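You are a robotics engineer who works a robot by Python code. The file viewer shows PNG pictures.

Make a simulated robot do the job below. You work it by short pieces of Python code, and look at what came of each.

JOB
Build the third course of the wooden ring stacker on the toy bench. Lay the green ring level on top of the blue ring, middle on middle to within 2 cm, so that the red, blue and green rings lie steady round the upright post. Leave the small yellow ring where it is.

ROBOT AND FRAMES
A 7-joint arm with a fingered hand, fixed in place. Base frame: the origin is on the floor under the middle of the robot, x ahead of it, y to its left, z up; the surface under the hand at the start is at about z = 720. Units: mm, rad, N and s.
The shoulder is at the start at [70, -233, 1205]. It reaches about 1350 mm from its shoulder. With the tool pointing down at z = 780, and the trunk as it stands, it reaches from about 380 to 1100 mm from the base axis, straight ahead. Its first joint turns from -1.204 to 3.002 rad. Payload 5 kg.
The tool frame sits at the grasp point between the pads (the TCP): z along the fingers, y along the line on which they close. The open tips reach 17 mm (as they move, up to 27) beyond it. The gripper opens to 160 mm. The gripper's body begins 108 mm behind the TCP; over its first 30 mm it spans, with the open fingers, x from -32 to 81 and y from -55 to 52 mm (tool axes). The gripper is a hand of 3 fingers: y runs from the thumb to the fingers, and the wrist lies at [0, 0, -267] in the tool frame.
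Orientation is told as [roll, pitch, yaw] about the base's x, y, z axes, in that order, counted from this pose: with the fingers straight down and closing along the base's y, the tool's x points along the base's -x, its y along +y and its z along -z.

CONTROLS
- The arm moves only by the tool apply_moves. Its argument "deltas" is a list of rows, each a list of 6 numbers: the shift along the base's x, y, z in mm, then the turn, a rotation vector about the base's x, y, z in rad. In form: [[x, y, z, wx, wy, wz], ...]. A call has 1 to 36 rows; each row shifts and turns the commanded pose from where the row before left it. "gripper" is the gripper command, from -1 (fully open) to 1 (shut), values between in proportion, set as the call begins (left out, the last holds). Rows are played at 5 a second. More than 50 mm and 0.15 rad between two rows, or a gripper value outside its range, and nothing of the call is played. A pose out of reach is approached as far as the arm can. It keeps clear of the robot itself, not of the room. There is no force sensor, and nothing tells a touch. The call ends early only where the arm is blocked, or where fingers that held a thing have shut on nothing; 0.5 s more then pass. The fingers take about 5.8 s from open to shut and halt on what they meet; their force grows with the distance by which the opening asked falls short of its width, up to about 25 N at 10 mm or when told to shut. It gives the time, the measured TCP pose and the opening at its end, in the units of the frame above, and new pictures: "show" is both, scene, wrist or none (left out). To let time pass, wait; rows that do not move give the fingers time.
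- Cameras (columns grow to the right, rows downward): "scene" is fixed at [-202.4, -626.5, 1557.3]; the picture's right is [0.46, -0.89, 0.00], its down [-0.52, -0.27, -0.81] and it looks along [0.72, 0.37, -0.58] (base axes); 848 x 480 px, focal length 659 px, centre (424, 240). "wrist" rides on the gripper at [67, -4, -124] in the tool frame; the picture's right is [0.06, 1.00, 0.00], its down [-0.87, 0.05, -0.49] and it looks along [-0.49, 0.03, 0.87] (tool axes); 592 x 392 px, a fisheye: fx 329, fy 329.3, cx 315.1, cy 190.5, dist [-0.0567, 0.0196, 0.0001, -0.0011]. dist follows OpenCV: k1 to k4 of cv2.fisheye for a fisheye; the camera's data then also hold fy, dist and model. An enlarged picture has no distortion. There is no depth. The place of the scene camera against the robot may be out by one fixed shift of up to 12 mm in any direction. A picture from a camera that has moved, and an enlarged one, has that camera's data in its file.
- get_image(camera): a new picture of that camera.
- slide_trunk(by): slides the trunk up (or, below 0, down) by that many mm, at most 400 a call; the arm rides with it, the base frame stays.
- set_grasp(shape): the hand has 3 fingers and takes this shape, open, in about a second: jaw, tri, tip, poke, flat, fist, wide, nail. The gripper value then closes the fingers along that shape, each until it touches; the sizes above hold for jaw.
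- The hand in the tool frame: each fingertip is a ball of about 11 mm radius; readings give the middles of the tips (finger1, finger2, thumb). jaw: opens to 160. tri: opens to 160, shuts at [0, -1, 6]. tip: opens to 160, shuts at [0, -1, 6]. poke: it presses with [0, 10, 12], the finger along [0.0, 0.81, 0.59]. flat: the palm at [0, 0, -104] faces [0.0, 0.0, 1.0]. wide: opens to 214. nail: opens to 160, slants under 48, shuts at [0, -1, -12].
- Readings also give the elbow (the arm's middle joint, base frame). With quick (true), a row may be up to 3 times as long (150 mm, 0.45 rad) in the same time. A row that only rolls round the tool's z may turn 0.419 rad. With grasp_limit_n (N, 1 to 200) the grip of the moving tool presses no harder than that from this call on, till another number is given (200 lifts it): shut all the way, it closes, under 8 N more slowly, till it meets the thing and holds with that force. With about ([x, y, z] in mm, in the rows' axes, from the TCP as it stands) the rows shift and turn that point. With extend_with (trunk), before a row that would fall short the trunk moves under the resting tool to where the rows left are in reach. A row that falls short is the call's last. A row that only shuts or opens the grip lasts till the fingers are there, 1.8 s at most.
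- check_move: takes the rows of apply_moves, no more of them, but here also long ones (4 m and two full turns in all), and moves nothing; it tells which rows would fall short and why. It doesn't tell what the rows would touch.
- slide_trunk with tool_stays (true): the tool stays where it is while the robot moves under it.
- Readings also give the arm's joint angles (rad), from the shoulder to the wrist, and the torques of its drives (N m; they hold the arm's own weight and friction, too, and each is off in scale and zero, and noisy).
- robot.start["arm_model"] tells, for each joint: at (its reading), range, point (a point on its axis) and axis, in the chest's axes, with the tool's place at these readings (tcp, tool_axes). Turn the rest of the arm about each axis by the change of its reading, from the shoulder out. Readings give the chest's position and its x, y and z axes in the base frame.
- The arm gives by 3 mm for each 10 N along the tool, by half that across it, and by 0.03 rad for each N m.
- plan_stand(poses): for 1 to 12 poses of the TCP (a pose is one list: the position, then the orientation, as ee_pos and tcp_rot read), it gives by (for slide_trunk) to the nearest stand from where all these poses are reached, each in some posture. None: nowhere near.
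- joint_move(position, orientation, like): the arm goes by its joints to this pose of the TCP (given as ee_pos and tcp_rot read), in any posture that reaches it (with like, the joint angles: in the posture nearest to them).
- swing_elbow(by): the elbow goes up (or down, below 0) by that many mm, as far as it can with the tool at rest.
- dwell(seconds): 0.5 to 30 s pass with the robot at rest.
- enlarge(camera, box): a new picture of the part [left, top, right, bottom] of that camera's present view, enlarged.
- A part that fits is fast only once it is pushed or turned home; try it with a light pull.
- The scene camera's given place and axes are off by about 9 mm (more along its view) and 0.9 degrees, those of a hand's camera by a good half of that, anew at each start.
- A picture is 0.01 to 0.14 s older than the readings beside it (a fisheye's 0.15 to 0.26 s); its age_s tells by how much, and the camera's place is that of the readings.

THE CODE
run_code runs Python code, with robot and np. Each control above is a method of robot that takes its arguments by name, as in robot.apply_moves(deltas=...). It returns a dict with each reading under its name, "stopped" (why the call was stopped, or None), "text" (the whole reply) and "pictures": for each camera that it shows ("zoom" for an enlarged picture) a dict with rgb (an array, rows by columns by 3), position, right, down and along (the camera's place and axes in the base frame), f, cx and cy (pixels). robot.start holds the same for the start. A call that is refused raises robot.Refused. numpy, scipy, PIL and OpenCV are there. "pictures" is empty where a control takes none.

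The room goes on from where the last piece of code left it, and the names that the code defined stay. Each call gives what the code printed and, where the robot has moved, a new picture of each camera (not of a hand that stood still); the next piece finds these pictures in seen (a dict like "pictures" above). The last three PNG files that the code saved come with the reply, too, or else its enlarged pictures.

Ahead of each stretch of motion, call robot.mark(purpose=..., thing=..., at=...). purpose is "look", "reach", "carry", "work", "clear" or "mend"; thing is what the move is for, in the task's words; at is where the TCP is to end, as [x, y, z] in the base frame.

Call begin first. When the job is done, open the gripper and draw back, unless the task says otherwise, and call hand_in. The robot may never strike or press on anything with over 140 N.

Request:
begin()

```text
The code runs in /workdir/runs/start0.
clock: 0.0
ee_pos: [609.4, 331.3, 929.0]
tcp_rot: [0.0, 0.002, -0.001]
width: 160.3
shape: jaw
fingertips: [[15.1, 90.0, 7.1], [-14.9, 89.4, 7.3], [0.3, -91.2, 4.7]]
joint angles: [1.841, -0.183, -1.693, 1.553, -1.403, 0.265, 1.744]
joint torques: [59.6, 8.08, 15.42, -2.6, -0.1, 0.32, -0.02]
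elbow: [595.4, -94.4, 1348.2]
trunk travel left (down, up): [-595.0, 345.0]
chest position: [5.3, 0.4, 1205.4]
chest axes: [[1.0, -0.0004, -0.0046], [0.0004, 1.0, 0.0002], [0.0046, -0.0002, 1.0]]
at 0 s; pictures: scene, wrist
```

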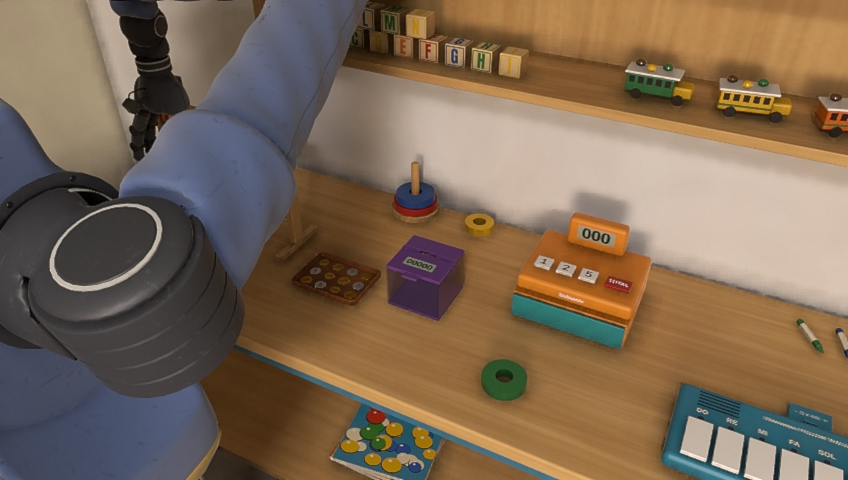

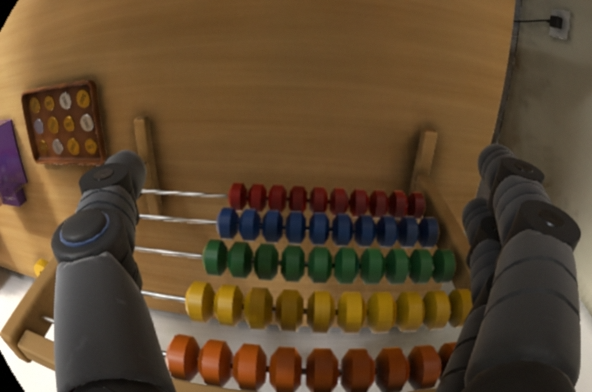

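```python
from PIL import Image
s=robot.start
print(s.keys())
for k,v in s['pictures'].items():
    print(k,{a:b for a,b in v.items() if a!='rgb'})
print(s['arm_model'])
z1=robot.enlarge(camera='scene',box=[370,150,470,235])
z2=robot.enlarge(camera='scene',box=[460,345,550,415])
for n,z in (('a',z1),('b',z2)):
    p=z['pictures']['zoom']; print({a:b for a,b in p.items() if a!='rgb'},p['rgb'].shape)
    Image.fromarray(p['rgb']).save(n+'.png')
```

```text
dict_keys(['stopped', 'text', 'clock', 'ee_pos', 'tcp_rot', 'width', 'shape', 'fingertips', 'joint angles', 'joint torques', 'elbow', 'trunk travel left (down, up)', 'chest position', 'chest axes', 'pictures', 'arm_model'])
scene {'position': array([-202.4, -626.5, 1557.3]), 'right': array([ 0.4559, -0.89  ,  0.    ]), 'down': array([-0.5188, -0.2657, -0.8126]), 'along': array([ 0.7232,  0.3704, -0.5829]), 'f': 659.4, 'cx': 424.0, 'cy': 240.0, 'age_s': 0.08}
wrist {'position': array([ 543.3,  327.3, 1052.1]), 'right': array([-0.0627,  0.998 ,  0.001 ]), 'down': array([0.8699, 0.0541, 0.4902]), 'along': array([ 0.4892,  0.0316, -0.8716]), 'f': 329.0, 'cx': 315.1, 'cy': 190.5, 'fy': 329.3, 'dist': array([-0.0567,  0.0196,  0.0001, -0.0011]), 'model': 'fisheye', 'age_s': 0.247}
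{'at': [1.84202, -0.18361, -1.69367, 1.55334, -1.40255, 0.26599, 1.74341], 'range': [[-1.15192, 2.96706], [-0.40143, 2.56563], [-2.56563, 2.56563], [0.03491, 2.51327], [-1.46608, 1.46608], [-2.00713, 2.00713], [-3.00197, 3.00197]], 'point': [[64.4, -145.1, 0.9], [64.4, -233.0, 0.9], [223.8, -202.3, 46.0], [590.4, -93.7, 145.0], [573.4, 327.7, 86.2], [598.5, 331.9, -4.5], [599.0, 331.9, -59.5]], 'axis': [[0.0, -1.0, 0.0002], [0.2725, -0.0001, -0.9622], [0.946, 0.1825, 0.2679], [-0.2919, 0.1207, 0.9488], [0.9483, 0.1655, 0.2707], [-0.1715, 0.9852, -0.0015], [0.0083, -0.0001, -1.0]], 'slides': [False, False, False, False, False, False, False], 'tcp': [600.7, 331.9, -271.2], 'tool_axes': [[-1.0, 0.0003, -0.0083], [0.0003, 1.0, -0.0001], [0.0083, -0.0001, -1.0]]}
{'position': array([-202.4, -626.5, 1557.3]), 'right': array([ 0.4559, -0.89  ,  0.    ]), 'down': array([-0.5188, -0.2657, -0.8126]), 'along': array([ 0.7232,  0.3704, -0.5829]), 'f': 3723.6, 'cx': 446.6, 'cy': 508.2, 'age_s': 0.08} (480, 848, 3)
{'position': array([-202.4, -626.5, 1557.3]), 'right': array([ 0.4559, -0.89  ,  0.    ]), 'down': array([-0.5188, -0.2657, -0.8126]), 'along': array([ 0.7232,  0.3704, -0.5829]), 'f': 4521.6, 'cx': -131.4, 'cy': -720.0, 'age_s': 0.08} (480, 848, 3)
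at 0 s; pictures: a.png, b.png
```

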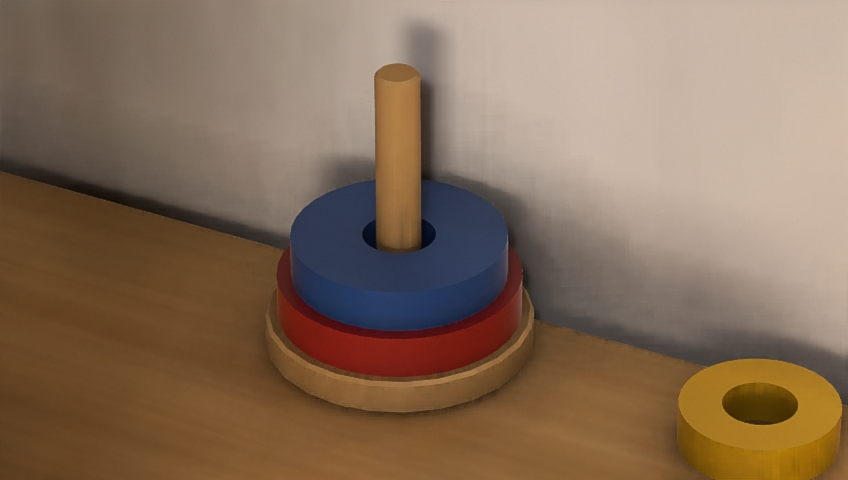

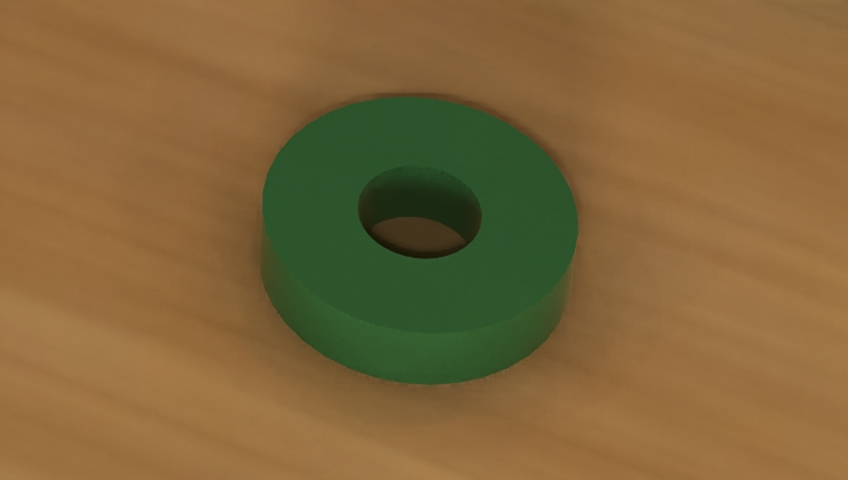

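```python
import cv2
from scipy.spatial.transform import Rotation as Rot
def ray(c,u,v):
    if c.get('model')=='fisheye':
        K=np.array([[c['f'],0,c['cx']],[0,c['fy'],c['cy']],[0,0,1]])
        x,y=cv2.fisheye.undistortPoints(np.array([[[u,v]]],float),K,np.array(c['dist']))[0,0]
    else:
        x=(u-c['cx'])/c['f'];y=(v-c['cy'])/c['f']
    d=np.array(c['along'])+x*np.array(c['right'])+y*np.array(c['down'])
    return np.array(c['position']),d/np.linalg.norm(d)
def atz(c,u,v,z):
    o,d=ray(c,u,v);return o+d*(z-o[2])/d[2]
def proj(c,P):
    P=np.atleast_2d(P)-c['position']
    q=np.stack([P@c['right'],P@c['down'],P@c['along']],1)
    if c.get('model')=='fisheye':
        r=np.hypot(q[:,0],q[:,1]);th=np.arctan2(r,q[:,2]);k=c['dist']
        td=th*(1+k[0]*th**2+k[1]*th**4+k[2]*th**6+k[3]*th**8)
        return np.stack([c['cx']+c['f']*td*q[:,0]/r,c['cy']+c['fy']*td*q[:,1]/r],1)
    return np.stack([c['cx']+c['f']*q[:,0]/q[:,2],c['cy']+c['f']*q[:,1]/q[:,2]],1)
def tri(rs):
    A=np.zeros((3,3));b=np.zeros(3)
    for o,d in rs:
        M=np.eye(3)-np.outer(d,d);A+=M;b+=M@o
    p=np.linalg.solve(A,b)
    return p,[np.linalg.norm(np.cross(p-o,d)) for o,d in rs]
np.set_printoptions(precision=2,suppress=True)
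A=z1['pictures']['zoom'];B=z2['pictures']['zoom'];S0=s['pictures']['scene'];W0=s['pictures']['wrist']
for z in (738,740,742):
    print('green',z,atz(B,420,212,z),np.linalg.norm(atz(B,262,205,z)-atz(B,578,222,z)),np.linalg.norm(atz(B,358,208,z)-atz(B,482,216,z)),atz(B,432,332,z))
print('green bottom front',atz(B,428,384,720))
print('base front',atz(A,400,412,720))
for z in (730,732,735):print('base top',atz(A,266,320,z),atz(A,535,318,z),atz(A,400,386,z))
for z in (768,772,776):print('blue top',atz(A,399,234,z),np.linalg.norm(atz(A,290,235,z)-atz(A,508,235,z)),np.linalg.norm(atz(A,362,235,z)-atz(A,436,235,z)),np.linalg.norm(atz(A,376,235,z)-atz(A,421,235,z)))
for z in (830,840,850):print('post top',atz(A,397.5,73,z))
print('wall',atz(A,0,172,720),atz(A,680,357,720),atz(S0,800,305,720))
print('front',atz(S0,240,347,720),atz(S0,570,478,720))
print('yellow',atz(A,760,403,738))
print('tray', [ (tri([ray(S0,*a),ray(W0,*b)])) for a,b in [((293,281),(94,81)),((356,304),(22,93)),((381,271),(36,163)),((319,253),(104,164))]])
for i,bx in enumerate(([300,0,848,300],[100,0,400,280],[370,200,660,420])):
    z=robot.enlarge(camera='scene',box=bx)['pictures']['zoom'];globals()['Z%d'%i]=z
    Image.fromarray(z['rgb']).save('z%d.png'%i)
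```

```text
green 738 [ 531.15 -400.38  738.  ] 75.92995221532465 29.7974859289701 [ 497.33 -416.69  738.  ]
green 740 [ 529.36 -400.94  740.  ] 75.74459898155116 29.724747039847845 [ 495.62 -417.2   740.  ]
green 742 [ 527.57 -401.49  742.  ] 75.55924574777762 29.652008150725443 [ 493.92 -417.72  742.  ]
green bottom front [ 497.33 -417.08  720.  ]
base front [886.72 -47.74 720.  ]
base top [908.1   25.46 730.  ] [959.75 -72.04 730.  ] [890.07 -46.06 730.  ]
base top [905.42  23.89 732.  ] [956.94 -73.38 732.  ] [887.43 -47.46 732.  ]
base top [901.39  21.52 735.  ] [952.73 -75.39 735.  ] [883.47 -49.57 735.  ]
blue top [937.76 -20.87 768.  ] 88.30590404533642 29.97539862089426 18.22828294513816
blue top [931.99 -23.94 772.  ] 87.85838901153252 29.82348984795146 18.13590598861924
blue top [926.21 -27.01 776.  ] 87.41087397772871 29.67158107500876 18.043529032100015
post top [957.02 -10.6  830.  ]
post top [941.08 -19.07 840.  ]
post top [925.14 -27.54 850.  ]
wall [973.14 197.   720.  ] [ 974.35 -131.03  720.  ] [ 974.64 -832.71  720.  ]
front [397.14  47.82 720.  ] [ 406.22 -552.5   720.  ]
yellow [ 933.37 -183.16  738.  ]
tray [(array([591.03,  70.61, 725.12]), [np.float64(3.823393598299376), np.float64(3.823393598299505)]), (array([589.81, -78.57, 726.6 ]), [np.float64(5.144290736353535), np.float64(5.144290736353304)]), (array([695.77, -72.26, 731.6 ]), [np.float64(6.0910133537736195), np.float64(6.091013353773919)]), (array([692.49,  74.48, 731.38]), [np.float64(8.467539736868938), np.float64(8.467539736868872)])]
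at 0 s; pictures: z0.png, z1.png, z2.png
```

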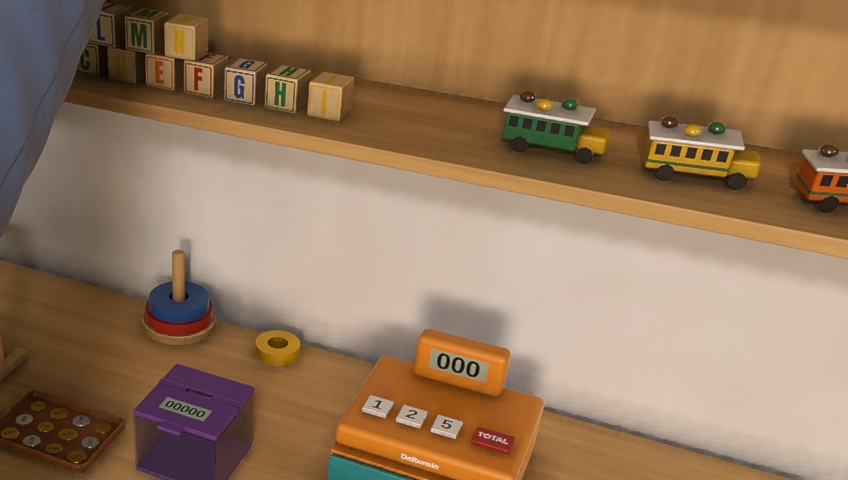

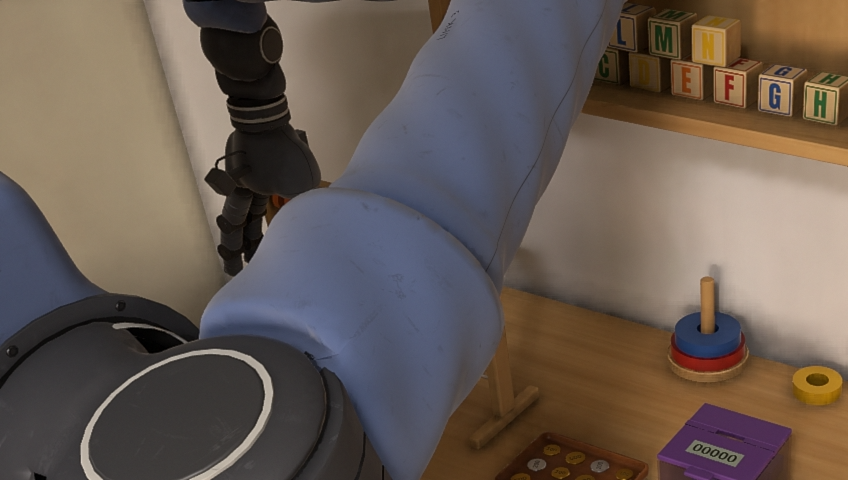

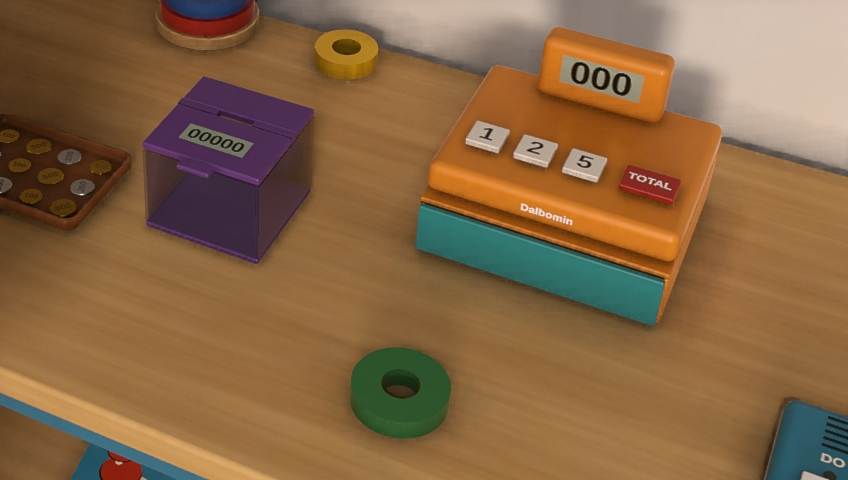

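```python
def atx(c,u,v,x):
    o,d=ray(c,u,v);return o+d*(x-o[0])/d[0]
for x in (960,975,1000,1020):
    p=atx(Z0,430,87,x);q=atx(Z0,630,121,x)
    print(x,'back',p,q,'front top',atz(Z0,200,114,p[2]),atz(Z0,800,226,p[2]))
    f=atz(Z0,200,114,p[2]);print('   front bottom',atx(Z0,200,128,f[0]))
    print('   block I',atz(Z0,308,116,p[2]),atz(Z0,338,122,p[2]))
print('box bottom',atz(Z2,147,224,720),atz(Z2,257,263,720),atz(Z2,311,189,720))
p=atz(Z2,257,263,720);print('box top',atx(Z2,260,181,p[0]))
print('reg bottom',atz(Z2,416,248,720),atz(Z2,657,324,720))
print('abacus foot',atz(Z1,474,447,720),atz(Z1,539,398,720))
for i,bx in enumerate(([220,0,400,110],[100,60,240,180],[250,130,400,280])):
    z=robot.enlarge(camera='scene',box=bx)['pictures']['zoom'];globals()['Y%d'%i]=z
    Image.fromarray(z['rgb']).save('z%d.png'%i)
```

```text
960 back [ 960.   -343.97 1132.02] [ 960.   -567.07 1131.23] front top [ 762.78 -142.21 1132.02] [ 770.71 -737.69 1132.02]
   front bottom [ 762.78 -142.29 1115.81]
   block I [ 811.66 -250.38 1132.02] [ 810.51 -285.74 1132.02]
975 back [ 975.   -340.32 1126.53] [ 975.   -566.31 1125.73] front top [ 775.23 -135.96 1126.53] [ 783.26 -739.13 1126.53]
   front bottom [ 775.23 -136.04 1110.11]
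   block I [ 824.75 -245.53 1126.53] [ 823.58 -281.35 1126.53]
1000 back [1000.   -334.25 1117.38] [1000.   -565.03 1116.57] front top [ 795.99 -125.54 1117.38] [ 804.19 -741.52 1117.38]
   front bottom [ 795.99 -125.63 1100.62]
   block I [ 846.56 -237.44 1117.38] [ 845.37 -274.02 1117.38]
1020 back [1020.   -329.39 1110.07] [1020.   -564.01 1109.24] front top [ 812.6  -117.21 1110.07] [ 820.93 -743.43 1110.07]
   front bottom [ 812.6  -117.3  1093.02]
   block I [ 864.   -230.97 1110.07] [ 862.79 -268.16 1110.07]
box bottom [ 620.85 -127.1   720.  ] [ 619.78 -235.6   720.  ] [ 730.72 -235.89  720.  ]
box top [ 619.78 -237.03  810.86]
reg bottom [ 699.47 -349.49  720.  ] [ 702.66 -556.68  720.  ]
abacus foot [632.46 140.67 720.  ] [754.9  129.88 720.  ]
at 0 s; pictures: z0.png, z1.png, z2.png
```

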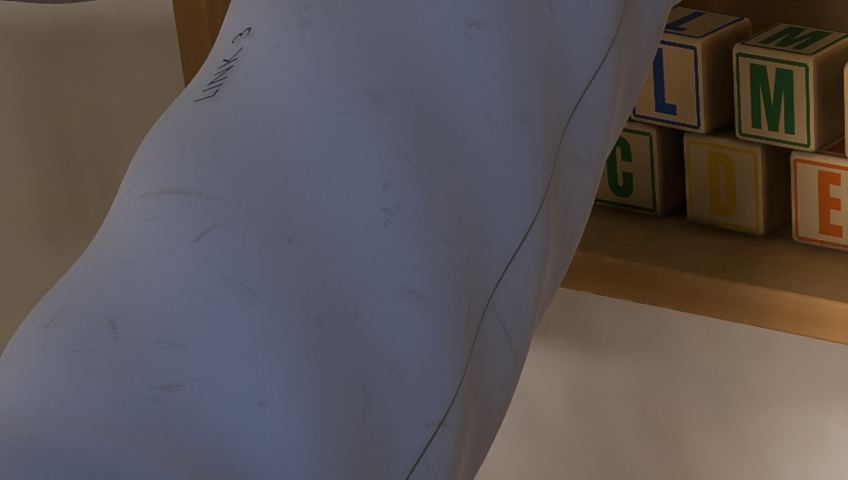

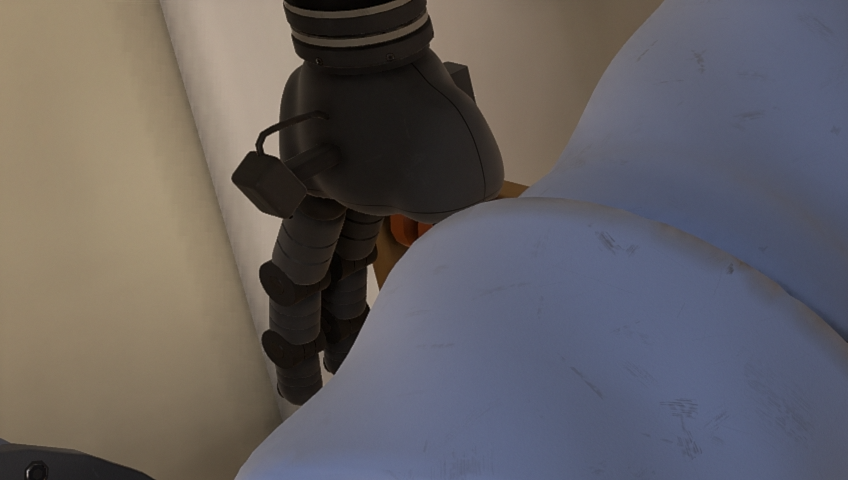

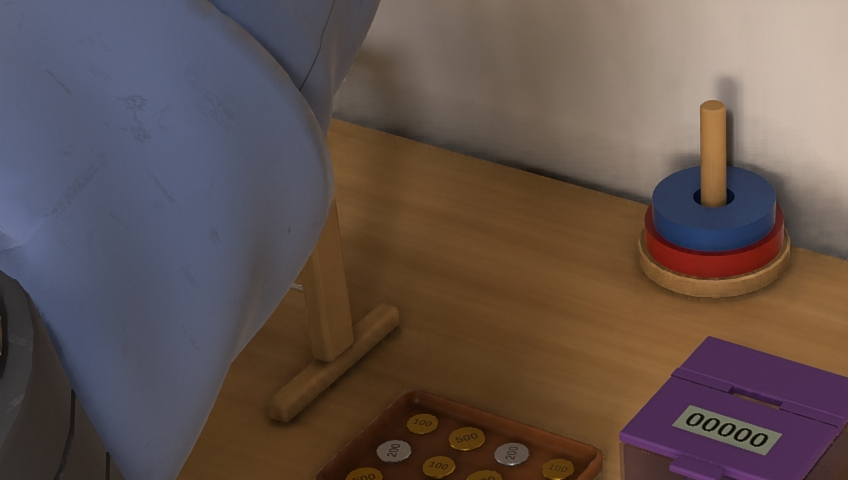

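```python
AM=s['arm_model']
def fk(q,chest=None,axes=None):
    chest=np.array(s['chest position']) if chest is None else np.array(chest)
    C=np.array(s['chest axes']).T if axes is None else np.array(axes).T
    R=np.eye(3);t=np.zeros(3);pts=[]
    for i in range(7):
        p=np.array(AM['point'][i]);a=np.array(AM['axis'][i]);a=a/np.linalg.norm(a)
        pts.append(R@p+t)
        Ri=Rot.from_rotvec(a*(q[i]-AM['at'][i])).as_matrix()
        t=R@(p-Ri@p)+t;R=R@Ri
    return C@(R@np.array(AM['tcp'])+t)+chest, C@R@np.array(AM['tool_axes']).T, np.array(pts)@C.T+chest
R0=np.diag([-1.,1,-1])
def Rof(rpy): return Rot.from_euler('xyz',rpy).as_matrix()@R0
def rpyof(R): return Rot.from_matrix(R@R0.T).as_euler('xyz')
print(fk(s['joint angles']))
def graspR(head,th,top=True,u=None):
    hd=np.array([np.cos(head),np.sin(head),0]);zb=hd*np.sin(th)-np.array([0,0,1])*np.cos(th)
    left=np.array([-np.sin(head),np.cos(head),0])
    if u is None: u=np.array([-15 if top else 15,97,1.])
    u=u/np.linalg.norm(u);ub=-left if top else left
    zt=np.array([0,0,1.]);zt=zt-u*(u@zt);zt/=np.linalg.norm(zt)
    return np.stack([np.cross(ub,zb),ub,zb],1)@np.stack([np.cross(u,zt),u,zt],1).T
P0=np.array(s['ee_pos']);Rs=Rof(s['tcp_rot'])
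def row(Pa,Ra,Pb,Rb): return list(Pb-Pa)+list(Rot.from_matrix(Rb@Ra.T).as_rotvec())
print('abacus feet',atz(W0,141,118,735),atz(W0,430,132,735),atz(W0,418,185,735))
for top in (True,False):
  for hd in (-90,-45,0,30,60,90,120):
    Rg=graspR(np.radians(hd),np.radians(55),top);Pg=np.array([530,-400,740.])
    Rp=graspR(np.radians(15),np.radians(55),top)
    rows=[row(P0,Rs,Pg+[0,0,100],Rg),[0,0,-100,0,0,0],[0,0,150,0,0,0],row(Pg+[0,0,150],Rg,np.array([925,-25,890.]),Rp),[0,0,-100,0,0,0]]
    r=robot.check_move(deltas=rows)
    print(top,hd,np.round(np.linalg.norm(rows[0][3:]),2),r['text'])
```

```text
(array([605.25, 332.04, 931.39]), array([[-1.,  0.,  0.],
       [ 0.,  1.,  0.],
       [-0.,  0., -1.]]), array([[  69.65, -144.73, 1205.97],
       [  69.61, -232.63, 1205.96],
       [ 229.29, -202.1 , 1250.17],
       [ 596.55,  -93.89, 1347.17],
       [ 579.69,  327.59, 1288.93],
       [ 604.29,  331.82, 1198.1 ],
       [ 604.53,  331.86, 1143.09]]))
abacus feet [641.   139.58 735.  ] [642.45 456.38 735.  ] [706.82 455.36 735.  ]
True -90 1.91 would fall short: row 1, 2, 3, 4 (row 1: joint 3, 5 at its end (1 is at the shoulder); short by 47.0 mm and 0.122 rad; another posture of the arm reaches the last pose; with extend_with the robot looks for a place from which the rows are in reach)
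fingertips at the last pose, as now bent (base frame): [[967.0, -103.0, 810.0], [952.0, -112.0, 785.0], [897.0, 62.0, 775.0]]
True -45 2.58 would fall short: row 1, 2, 3, 4 (row 1: joint 3, 4, 5 at its end (1 is at the shoulder); short by 103.0 mm and 0.349 rad; another posture of the arm reaches the last pose; with extend_with the robot looks for a place from which the rows are in reach)
fingertips at the last pose, as now bent (base frame): [[967.0, -103.0, 810.0], [952.0, -112.0, 785.0], [897.0, 62.0, 775.0]]
True 0 3.01 would fall short: row 1, 2, 3, 4, 5 (row 1: joint 4 at its end (1 is at the shoulder); short by 369.0 mm and 1.501 rad; another posture of the arm reaches the last pose; with extend_with the robot looks for a place from which the rows are in reach)
fingertips at the last pose, as now bent (base frame): [[967.0, -103.0, 810.0], [952.0, -112.0, 785.0], [897.0, 62.0, 775.0]]
True 30 2.55 would fall short: row 4 (row 4: joint 7 at its end (1 is at the shoulder); short by 407.0 mm and 0.209 rad; another posture of the arm reaches the last pose; with extend_with the robot looks for a place from which the rows are in reach)
fingertips at the last pose, as now bent (base frame): [[967.0, -103.0, 810.0], [952.0, -112.0, 785.0], [897.0, 62.0, 775.0]]
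True 60 2.1 every row is in reach
fingertips at the last pose, as now bent (base frame): [[967.0, -103.0, 810.0], [952.0, -112.0, 785.0], [897.0, 62.0, 775.0]]
True 90 1.67 every row is in reach
fingertips at the last pose, as now bent (base frame): [[967.0, -103.0, 810.0], [952.0, -112.0, 785.0], [897.0, 62.0, 775.0]]
True 120 1.29 every row is in reach
fingertips at the last pose, as now bent (base frame): [[967.0, -103.0, 810.0], [952.0, -112.0, 785.0], [897.0, 62.0, 775.0]]
False -90 1.91 would fall short: row 1, 2, 3, 4 (row 1: joint 5, 7 at its end (1 is at the shoulder); short by 284.0 mm and 0.733 rad; another posture of the arm reaches the last pose; with extend_with the robot looks for a place from which the rows are in reach)
fingertips at the last pose, as now bent (base frame): [[905.0, 65.0, 785.0], [922.0, 65.0, 809.0], [944.0, -113.0, 775.0]]
False -45 1.31 would fall short: row 1, 2, 3, 4 (row 1: joint 4 at its end (1 is at the shoulder); short by 245.0 mm and 0.436 rad; another posture of the arm reaches the last pose; with extend_with the robot looks for a place from which the rows are in reach)
fingertips at the last pose, as now bent (base frame): [[905.0, 65.0, 785.0], [922.0, 65.0, 809.0], [944.0, -113.0, 775.0]]
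False 0 0.97 would fall short: row 1, 2, 3, 4 (row 1: joint 4 at its end (1 is at the shoulder); short by 343.0 mm and 0.436 rad; another posture of the arm reaches the last pose; with extend_with the robot looks for a place from which the rows are in reach)
fingertips at the last pose, as now bent (base frame): [[905.0, 65.0, 785.0], [922.0, 65.0, 809.0], [944.0, -113.0, 775.0]]
False 30 1.03 would fall short: row 1, 2, 3, 4 (row 1: joint 3, 4 at its end (1 is at the shoulder); short by 347.0 mm and 0.489 rad; another posture of the arm reaches the last pose; with extend_with the robot looks for a place from which the rows are in reach)
fingertips at the last pose, as now bent (base frame): [[905.0, 65.0, 785.0], [922.0, 65.0, 809.0], [944.0, -113.0, 775.0]]
False 60 1.29 every row is in reach
fingertips at the last pose, as now bent (base frame): [[905.0, 65.0, 785.0], [922.0, 65.0, 809.0], [944.0, -113.0, 775.0]]
False 90 1.67 every row is in reach
fingertips at the last pose, as now bent (base frame): [[905.0, 65.0, 785.0], [922.0, 65.0, 809.0], [944.0, -113.0, 775.0]]
False 120 2.1 every row is in reach
fingertips at the last pose, as now bent (base frame): [[905.0, 65.0, 785.0], [922.0, 65.0, 809.0], [944.0, -113.0, 775.0]]
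at 0 s; pictures: scene, wrist
```

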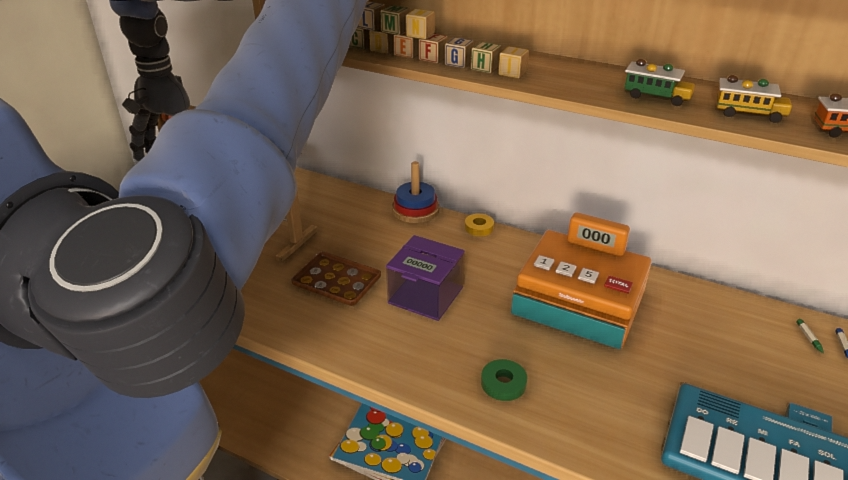

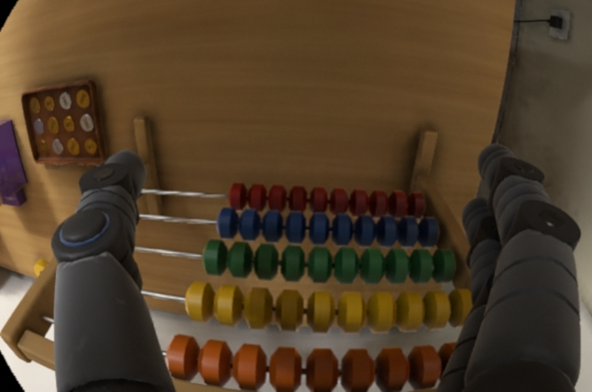

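```python
RG=np.array(AM['range'])
def ik(q,P,R,n=30,chest=None):
    q=np.array(q,float)
    for _ in range(n):
        p,r,_p=fk(q,chest)
        e=np.r_[(P-p)/400,Rot.from_matrix(R@r.T).as_rotvec()]
        if np.linalg.norm(e)<1e-4:break
        J=np.zeros((6,7))
        for i in range(7):
            qq=q.copy();qq[i]+=1e-4;p2,r2,_p=fk(qq,chest)
            J[:,i]=np.r_[(p2-p)/400,Rot.from_matrix(r2@r.T).as_rotvec()]/1e-4
        for _k in range(3):
            dq=J.T@np.linalg.solve(J@J.T+1e-4*np.eye(6),e)
            bad=((q+dq<RG[:,0])&(q<=RG[:,0]+1e-6))|((q+dq>RG[:,1])&(q>=RG[:,1]-1e-6))
            if not bad.any():break
            J[:,bad]=0
        q=np.clip(q+dq,RG[:,0],RG[:,1])
    return q,np.linalg.norm(e)
def slerp(Ra,Rb,t): return Rot.from_rotvec(t*Rot.from_matrix(Rb@Ra.T).as_rotvec()).as_matrix()@Ra
for hd,hp in ((65,20),(75,25),(85,30)):
    Rg=graspR(np.radians(hd),np.radians(55));Rp=graspR(np.radians(hp),np.radians(55))
    keys=[(P0,Rs),(np.array([525,-420,830.]),Rg),(np.array([530,-400,740.]),Rg),(np.array([530,-400,880.]),Rg),(np.array([925,-25,880.]),Rp),(np.array([925,-25,795.]),Rp)]
    q=s['joint angles'];print('---',hd,hp)
    for (Pa,Ra),(Pb,Rb) in zip(keys,keys[1:]):
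        for t in np.linspace(0,1,11)[1:]:
            q,e=ik(q,Pa+t*(Pb-Pa),slerp(Ra,Rb,t))
        pts=fk(q)[2];print(q,round(e,3),'elbow',pts[3].round(),'j5',pts[4].round(),'j6',pts[5].round())
    print('scene px of elbow, j5, j6, palm',proj(S0,np.vstack([pts[3:6],Pb-104*Rb[:,2]])).round().tolist())
print(Rg,Rp)
```

```text
--- 65 20
[ 1.17  1.74 -1.63  2.17 -0.42  0.45  2.35] 0.0 elbow [  14. -792. 1227.] j5 [ 376. -653. 1052.] j6 [ 430. -617.  983.]
[ 1.09  1.63 -1.74  2.1  -0.27  0.38  2.27] 0.0 elbow [  69. -795. 1199.] j5 [ 386. -638.  962.] j6 [ 435. -597.  893.]
[ 1.22  1.76 -1.56  2.23 -0.49  0.44  2.43] 0.0 elbow [   6. -791. 1229.] j5 [ 379. -634. 1099.] j6 [ 435. -597. 1033.]
[ 0.83  0.51 -0.77  1.87 -0.93 -1.    3.  ] 0.0 elbow [ 459. -483.  885.] j5 [ 706. -185. 1063.] j6 [ 719.  -97. 1033.]
[ 0.75  0.55 -0.88  1.83 -0.6  -0.96  2.78] 0.0 elbow [ 426. -501.  862.] j5 [ 693. -186.  966.] j6 [719. -97. 948.]
scene px of elbow, j5, j6, palm [[551.0, 390.0], [433.0, 182.0], [396.0, 173.0], [408.0, 180.0]]
--- 75 25
[ 1.21  1.68 -1.6   2.09 -0.57  0.59  2.21] 0.0 elbow [  45. -795. 1214.] j5 [ 418. -662. 1058.] j6 [ 466. -630.  983.]
[ 1.12  1.58 -1.71  2.03 -0.42  0.52  2.15] 0.0 elbow [  94. -795. 1188.] j5 [ 428. -647.  968.] j6 [ 471. -610.  893.]
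[ 1.26  1.7  -1.54  2.15 -0.62  0.58  2.3 ] 0.0 elbow [  38. -795. 1217.] j5 [ 420. -644. 1105.] j6 [ 471. -610. 1033.]
[ 0.9   0.58 -0.88  1.87 -0.87 -0.86  3.  ] 0.0 elbow [ 466. -518.  925.] j5 [ 710. -200. 1069.] j6 [ 726. -115. 1033.]
[ 0.82  0.6  -0.96  1.82 -0.62 -0.84  2.8 ] 0.0 elbow [ 435. -524.  892.] j5 [ 701. -202.  974.] j6 [ 726. -115.  948.]
scene px of elbow, j5, j6, palm [[572.0, 376.0], [443.0, 178.0], [407.0, 174.0], [412.0, 181.0]]
--- 85 30
[ 1.25  1.61 -1.59  2.01 -0.74  0.7   2.05] 0.0 elbow [  82. -795. 1201.] j5 [ 464. -665. 1064.] j6 [ 503. -637.  983.]
[ 1.16  1.52 -1.68  1.95 -0.6   0.64  2.01] 0.0 elbow [ 127. -792. 1176.] j5 [ 473. -650.  974.] j6 [ 508. -617.  893.]
[ 1.3   1.62 -1.54  2.07 -0.78  0.7   2.14] 0.0 elbow [  77. -795. 1205.] j5 [ 465. -646. 1111.] j6 [ 508. -617. 1033.]
[ 1.    0.65 -1.02  1.86 -0.8  -0.72  3.  ] 0.0 elbow [ 472. -548.  971.] j5 [ 715. -214. 1075.] j6 [ 734. -132. 1033.]
[ 0.91  0.65 -1.08  1.81 -0.59 -0.71  2.83] 0.0 elbow [ 447. -549.  933.] j5 [ 708. -216.  982.] j6 [ 734. -132.  948.]
scene px of elbow, j5, j6, palm [[597.0, 355.0], [453.0, 175.0], [417.0, 174.0], [415.0, 181.0]]
[[-0.1   0.99  0.08]
 [ 0.58 -0.01  0.82]
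 [ 0.81  0.13 -0.57]] [[ 0.42  0.56  0.71]
 [ 0.42 -0.82  0.4 ]
 [ 0.81  0.13 -0.57]]
at 0 s; pictures: none, as the robot has not moved
```

```python
TH=np.radians(62);HG=np.radians(75)
Rg=graspR(HG,TH)
def ease(n,a=0.25):
    t=(np.arange(n)+0.5)/n;v=np.minimum(1,np.minimum(t,1-t)/a);v=np.sin(v*np.pi/2);return np.cumsum(v)/v.sum()
def bez(C,t):
    C=[np.array(c,float) for c in C]
    while len(C)>1:C=[a+(b-a)*t for a,b in zip(C,C[1:])]
    return C[0]
def path(C,Ra,Rb,n,rf=lambda t:t):
    tt=np.linspace(0,1,200);pp=np.array([bez(C,t) for t in tt]);L=np.r_[0,np.cumsum(np.linalg.norm(np.diff(pp,axis=0),axis=1))]
    poses=[(np.array(C[0],float),Ra)]+[(bez(C,np.interp(t*L[-1],L,tt)),slerp(Ra,Rb,rf(t))) for t in ease(n)]
    rows=[[float(x) for x in row(*a,*b)] for a,b in zip(poses,poses[1:])]
    return rows,poses
Ppre=np.array([519,-445,825.])
rows,poses=path([P0,[530,120,935],[490,-330,900],Ppre],Rs,Rg,24)
print(np.linalg.norm(np.array(rows)[:,:3],axis=1).max(),np.linalg.norm(np.array(rows)[:,3:],axis=1).max())
box=np.array([[x,y,z] for x in(-35,35) for y in(-104,101) for z in(-167,27)]+[[90,0,-124]])
for P,R in poses[::2]:
    w=box@R.T+P;print(P.round(),'max x',w[:,0].max().round(),'min z',w[:,2].min().round())
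c=robot.check_move(deltas=rows);print(c['text'])
if 'every row' in c['text']:
    robot.mark(purpose='reach',thing='green ring',at=[529,-411,740])
    r1=robot.apply_moves(deltas=rows,gripper=-0.3,show='both');print(r1['text'])
```

```text
40.659889047840245 0.09796280953597437
[609. 331. 929.] max x 645.0 min z 902.0
[602. 312. 929.] max x 644.0 min z 899.0
[586. 257. 930.] max x 645.0 min z 890.0
[567. 182. 928.] max x 647.0 min z 878.0
[551. 102. 924.] max x 647.0 min z 865.0
[538.  22. 918.] max x 646.0 min z 852.0
[527. -58. 911.] max x 641.0 min z 839.0
[ 519. -139.  902.] max x 632.0 min z 828.0
[ 513. -219.  890.] max x 620.0 min z 817.0
[ 510. -299.  875.] max x 618.0 min z 805.0
[ 511. -374.  856.] max x 619.0 min z 790.0
[ 515. -427.  835.] max x 622.0 min z 775.0
[ 519. -445.  825.] max x 624.0 min z 767.0
every row is in reach
fingertips at the last pose, as now bent (base frame): [[607.0, -449.0, 847.0], [608.0, -464.0, 821.0], [430.0, -422.0, 809.0]]
clock: 6.0
ee_pos: [517.9, -444.7, 824.4]
tcp_rot: [0.286, 1.053, -1.515]
width: 103.7
shape: jaw
fingertips: [[15.8, 62.2, 6.0], [-14.8, 61.8, 6.0], [-0.1, -64.1, 5.1]]
joint angles: [1.34, 1.712, -1.791, 2.037, -0.49, 0.712, 2.169]
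joint torques: [12.74, 10.84, 14.56, 6.75, 2.04, 1.53, -0.13]
elbow: [24.3, -793.8, 1207.5]
joints allow a turn about the tool's z of: [0.873, -5.061]
trunk travel left (down, up): [-595.0, 345.0]
chest position: [1.8, -6.9, 1203.5]
chest axes: [[1.0, 0.0, -0.0016], [0.0, 1.0, 0.0063], [0.0016, -0.0063, 1.0]]
at 6 s; pictures: scene, wrist
```

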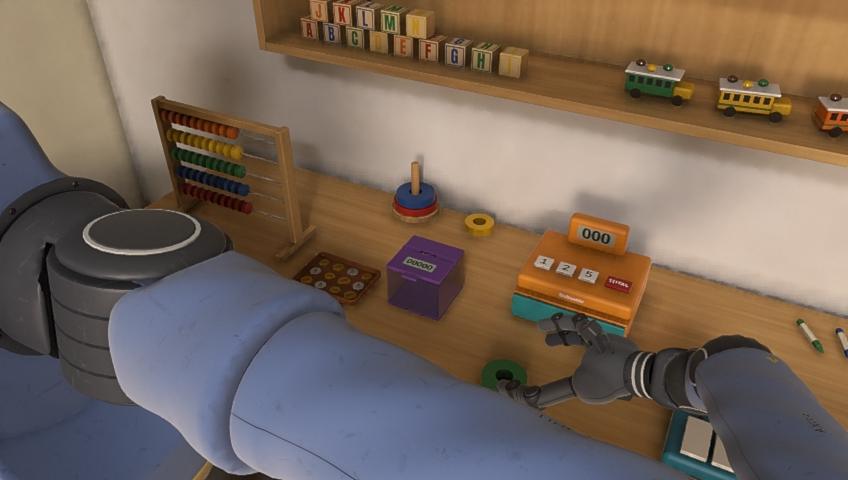

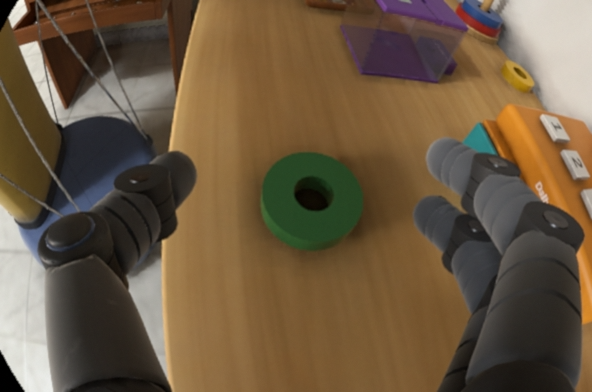

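```python
W1=r1['pictures']['wrist'];S1=r1['pictures']['scene']
print({a:b for a,b in W1.items() if a!='rgb'})
def tips(r): return np.array(r['fingertips'])@Rof(r['tcp_rot']).T+np.array(r['ee_pos'])
T1=tips(r1);print(T1,proj(W1,T1),proj(S1,T1))
def zoom(cam,bx): return robot.enlarge(camera=cam,box=bx)['pictures']['zoom']
G1=zoom('wrist',[235,140,390,260]);F1=zoom('wrist',[120,90,510,330]);H1=zoom('scene',[470,295,660,420])
def draw(c,name,balls=(),circles=()):
    im=np.ascontiguousarray(c['rgb']).copy()
    for p,r in balls:
        d=p-c['position'];D=np.linalg.norm(d);d/=D;a=np.cross(d,[0,0,1]);a/=np.linalg.norm(a);b=np.cross(d,a)
        t=np.linspace(0,2*np.pi,40)[:,None]
        for u,v in proj(c,p+r*(a*np.cos(t)+b*np.sin(t))): cv2.circle(im,(int(round(u)),int(round(v))),1,(255,255,0),-1)
    for p,r in circles:
        t=np.linspace(0,2*np.pi,60)
        for u,v in proj(c,np.array(p)+r*np.stack([np.cos(t),np.sin(t),0*t],1)): cv2.circle(im,(int(round(u)),int(round(v))),1,(255,0,255),-1)
    Image.fromarray(im).save(name)
print(G1['rgb'].shape)
draw(G1,'a.png');draw(F1,'b.png',[(t,11) for t in T1]);draw(H1,'c.png',[(t,11) for t in T1])
```

```text
{'position': array([ 482.6, -515.9,  940.9]), 'right': array([ 0.97, -0.16,  0.19]), 'down': array([-0.04, -0.86, -0.51]), 'along': array([ 0.25,  0.49, -0.84]), 'f': 329.0, 'cx': 315.1, 'cy': 190.5, 'fy': 329.3, 'dist': array([-0.06,  0.02,  0.  , -0.  ]), 'model': 'fisheye', 'age_s': 0.223}
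[[ 579.31 -443.7   843.97]
 [ 579.76 -458.75  817.32]
 [ 456.83 -428.17  812.94]] [[452.89 155.77]
 [437.28 211.65]
 [179.28 171.88]] [[545.77 318.92]
 [553.05 333.98]
 [507.1  380.82]]
(592, 592, 3)
at 6 s; pictures: a.png, b.png, c.png
```

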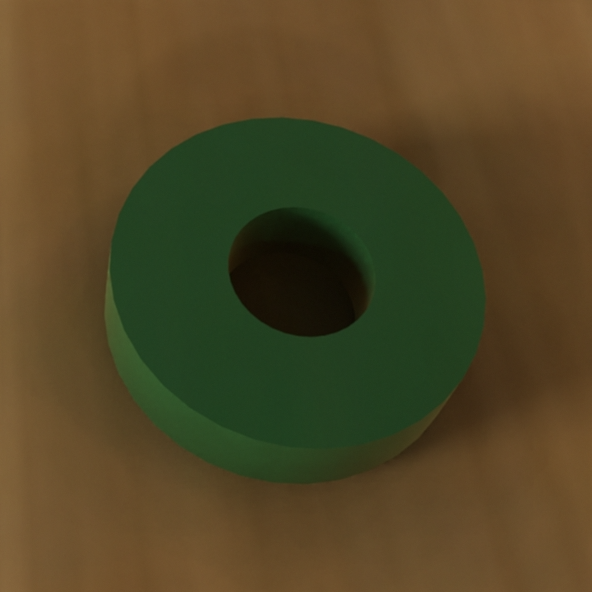

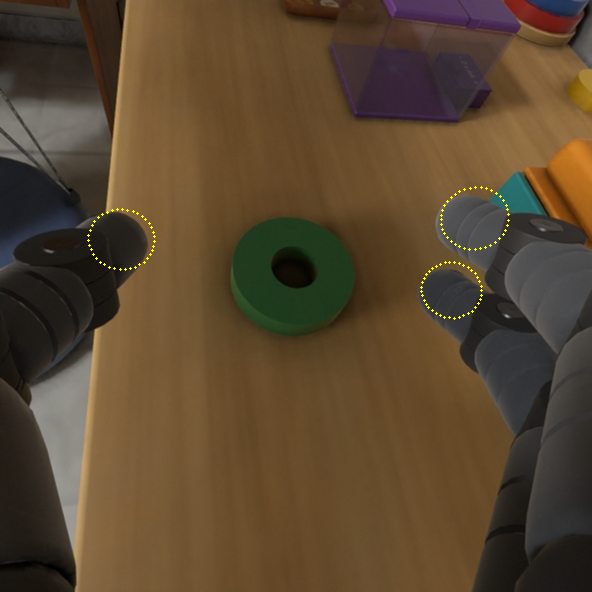

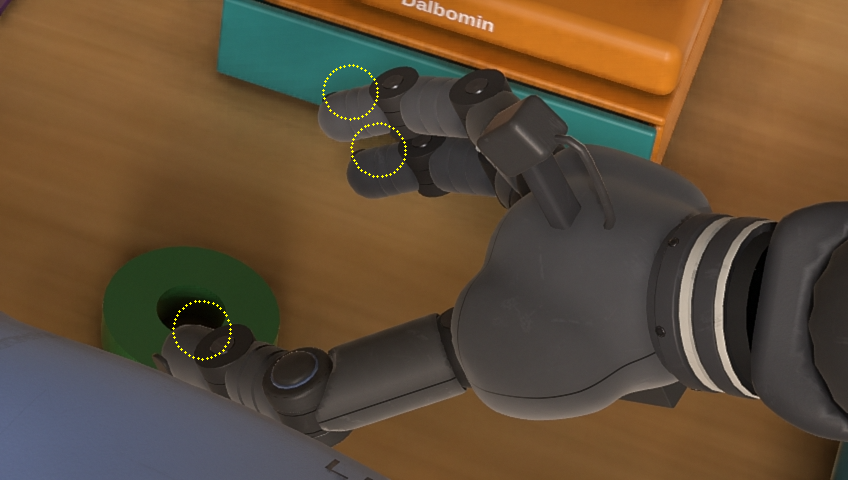

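```python
Ta=zoom('wrist',[400,125,520,245]);Tb=zoom('wrist',[130,125,230,225]);Tc=zoom('wrist',[330,0,470,100]);Td=zoom('wrist',[445,0,545,100])
Te=zoom('scene',[520,295,620,360]);Tf=zoom('scene',[375,230,480,325])
draw(Ta,'t1.png',[(t,11) for t in T1]);draw(Tb,'t2.png',[(t,11) for t in T1]);draw(Te,'t3.png',[(t,11) for t in T1])
import os
L=lambda n:np.array(Image.open(n))
a=np.hstack([L('t1.png'),L('t2.png')]);c=np.vstack([L('t3.png'),Tf['rgb']])
for n in('t1.png','t2.png','t3.png'):os.remove(n)
Image.fromarray(a).save('a.png');Image.fromarray(np.hstack([Tc['rgb'],Td['rgb']])).save('b.png');Image.fromarray(c).save('c.png')
```

```text
at 6 s; pictures: a.png, b.png, c.png
```

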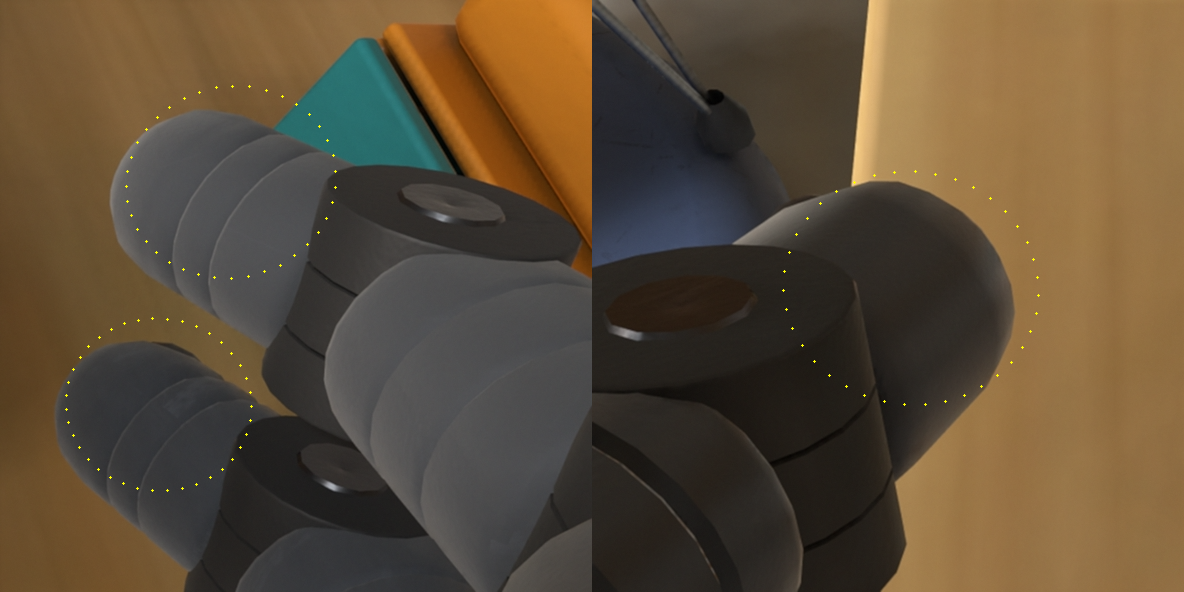

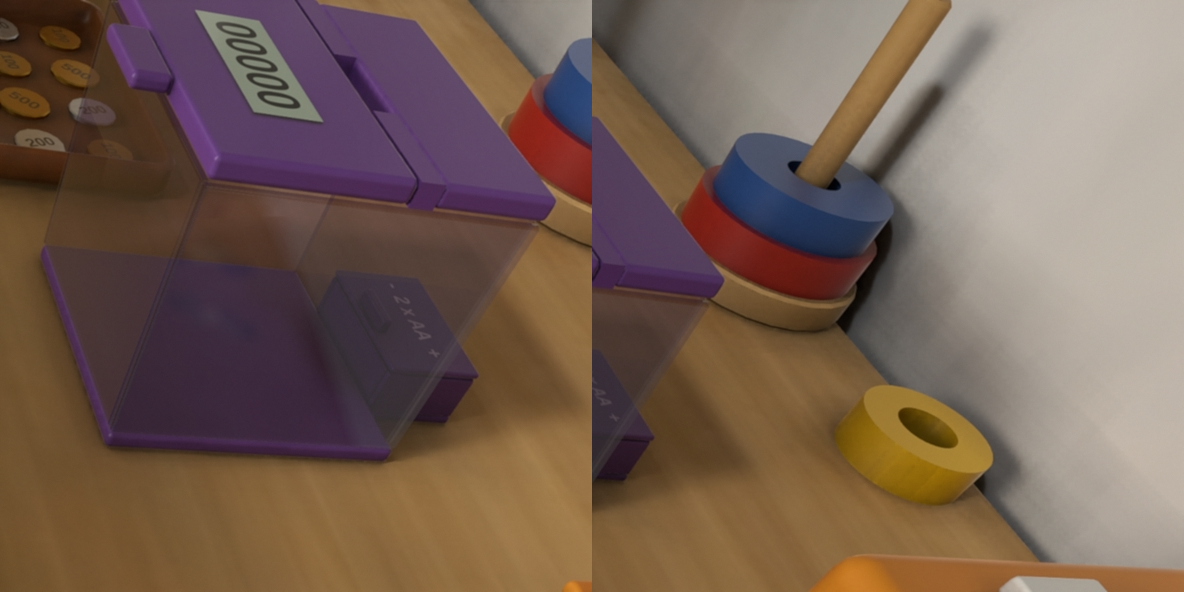

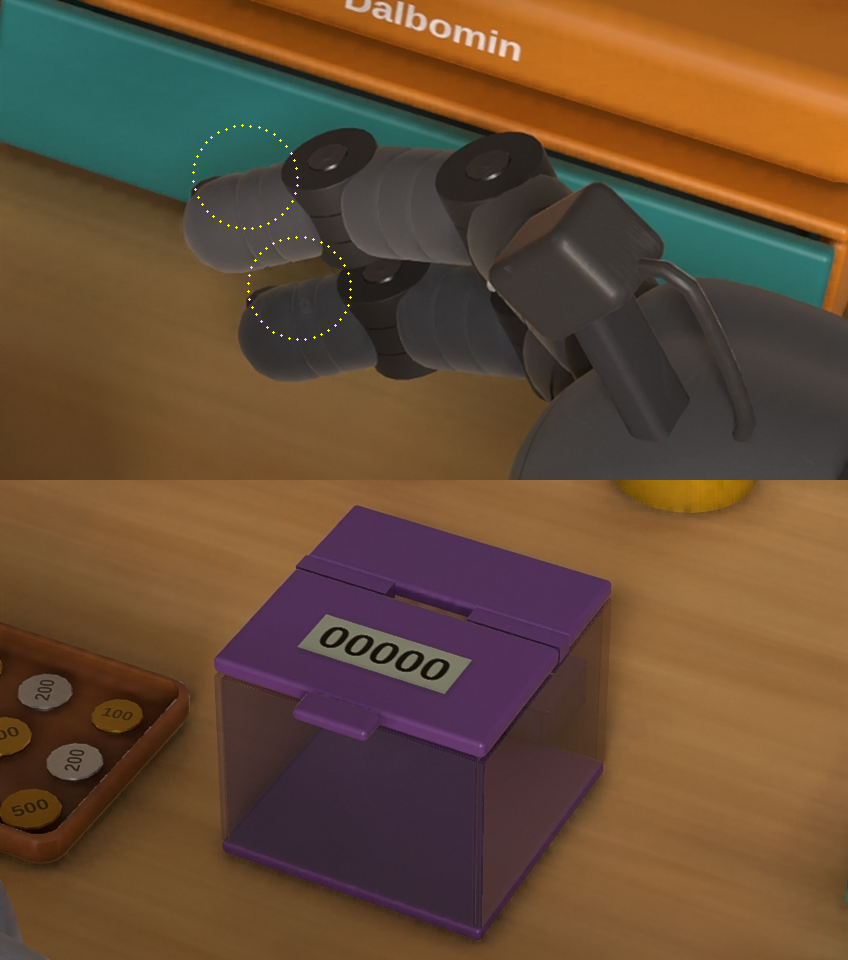

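```python
from scipy.optimize import least_squares
RW0=Rof(s['tcp_rot']);RW1=Rof(r1['tcp_rot'])
def corr(c,x,Rt=None):
    c=dict(c)
    if Rt is None: dp=x[0:3];dR=Rot.from_rotvec(x[3:6]/1000).as_matrix()
    else: dp=Rt@x[6:9];dR=Rot.from_rotvec(Rt@x[9:12]/1000).as_matrix()
    c['position']=c['position']+dp
    for k in('right','down','along'):c[k]=dR@c[k]
    return c
# (name, camera, tool rotation, pixel, sigma mm)
OBS=[('l1',Tf,None,(324,134),.5),('l2',Tf,None,(472,179),.5),('l3',Tf,None,(444,214),.5),('l4',Tf,None,(298,166),.5),
('l1',Tc,RW1,(254,18),.8),('l2',Tc,RW1,(322,122),.8),('l3',Tc,RW1,(254,113),.8),('l4',Tc,RW1,(196,10),.8),
('b1',Tf,None,(479,458),1),('b1',Tc,RW1,(108,445),1),('b2',Tf,None,(603,291),1),('b2',Tc,RW1,(389,459),1),
('c1',Tf,None,(117,234),.5),('c1',Tc,RW1,(110,150),1),('c1',W0,RW0,(42,146),2),
('c2',Tf,None,(75,281),.5),('c2',Tc,RW1,(40,141),1),('c2',W0,RW0,(39,126),2),
('c3',Tf,None,(45,211),.5),('c3',Tc,RW1,(92,110),1),('c3',W0,RW0,(58,146),2),
('yel',A,None,(760,403),.5),('yel',Td,RW1,(335,427),1),('blue',A,None,(399,234),.5),('blue',Td,RW1,(222,175),1),
('green',B,None,(420,212),.3),('green',G1,RW1,(302,271),.4),
('f1',Ta,RW1,(214,204),.6),('f2',Ta,RW1,(149,426),.6),('th',Tb,RW1,(294,298),.8),('f1',Te,None,(235,222),.8),('f2',Te,None,(289,331),.8),('th',H1,None,(190,352),1.2)]
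KN={'f1':T1[0],'f2':T1[1],'th':T1[2]}
def adjust():
    names=sorted({o[0] for o in OBS}-set(KN))
    init=np.concatenate([tri([ray(o[1],*o[3]) for o in OBS if o[0]==n])[0] for n in names])
    sg=np.array([7,7,7,9,9,9,3,3,3,5,5,5.])
    def res(x):
        P=dict(KN);P.update({n:x[12+3*i:15+3*i] for i,n in enumerate(names)});r=[x[:12]/sg]
        for n,c,Rt,px,sd in OBS:
            o,d=ray(corr(c,x,Rt),*px);r.append(np.cross(P[n]-o,d)/sd)
        return np.concatenate(r)
    so=least_squares(res,np.r_[np.zeros(12),init]);sd=np.sqrt(np.diag(np.linalg.inv(so.jac.T@so.jac)))
    print('cost',so.cost,so.x[:12])
    for i,n in enumerate(names):print(n,so.x[12+3*i:15+3*i],sd[12+3*i:15+3*i])
    return so.x[:12],{n:so.x[12+3*i:15+3*i] for i,n in enumerate(names)}
X,PT=adjust()
g=PT['green'];c=corr(G1,X,RW1)
for px in((110,262),(486,298),(280,117),(330,449)):print(np.linalg.norm(atz(c,*px,g[2])-g))
for z in range(712,728,2):print(z,np.linalg.norm((atz(c,300,484,z)-g)[:2]))
draw(c,'a.png',circles=[(g,38),(g,15),(g-[0,0,18],38)])
```

```text
cost 6.310405560504223 [ 6.83 -4.22  0.48 -0.35 -5.31  7.62  1.28  1.02  2.06 -3.32  0.87 -3.09]
b1 [ 631.04 -232.29  721.11] [1.96 1.97 2.2 ]
b2 [ 740.18 -232.48  722.16] [2.97 2.27 2.62]
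blue [947.11 -15.08 772.28] [3.71 3.   2.74]
c1 [675.19 -48.84 727.87] [1.69 1.69 1.8 ]
c2 [643.86 -48.61 726.59] [1.62 1.69 1.8 ]
c3 [675.79 -14.26 726.58] [1.7  1.76 1.87]
green [ 543.59 -398.32  739.  ] [0.95 0.83 1.45]
l1 [ 668.72 -147.49  816.23] [1.55 1.55 1.6 ]
l2 [ 670.24 -208.15  815.87] [1.56 1.39 1.51]
l3 [ 648.41 -207.94  815.05] [1.47 1.37 1.48]
l4 [ 648.45 -147.8   815.37] [1.48 1.53 1.57]
yel [ 948.61 -175.92  738.86] [4.68 2.79 3.07]
37.79296733328529
38.27464450315236
38.40089167605117
37.789324516605745
712 34.42386180195273
714 35.14293257841791
716 35.86889264768055
718 36.601332080113636
720 37.339869590224836
722 38.084150413256666
724 38.83384432543908
726 39.58864380341456
at 6 s; pictures: a.png
```

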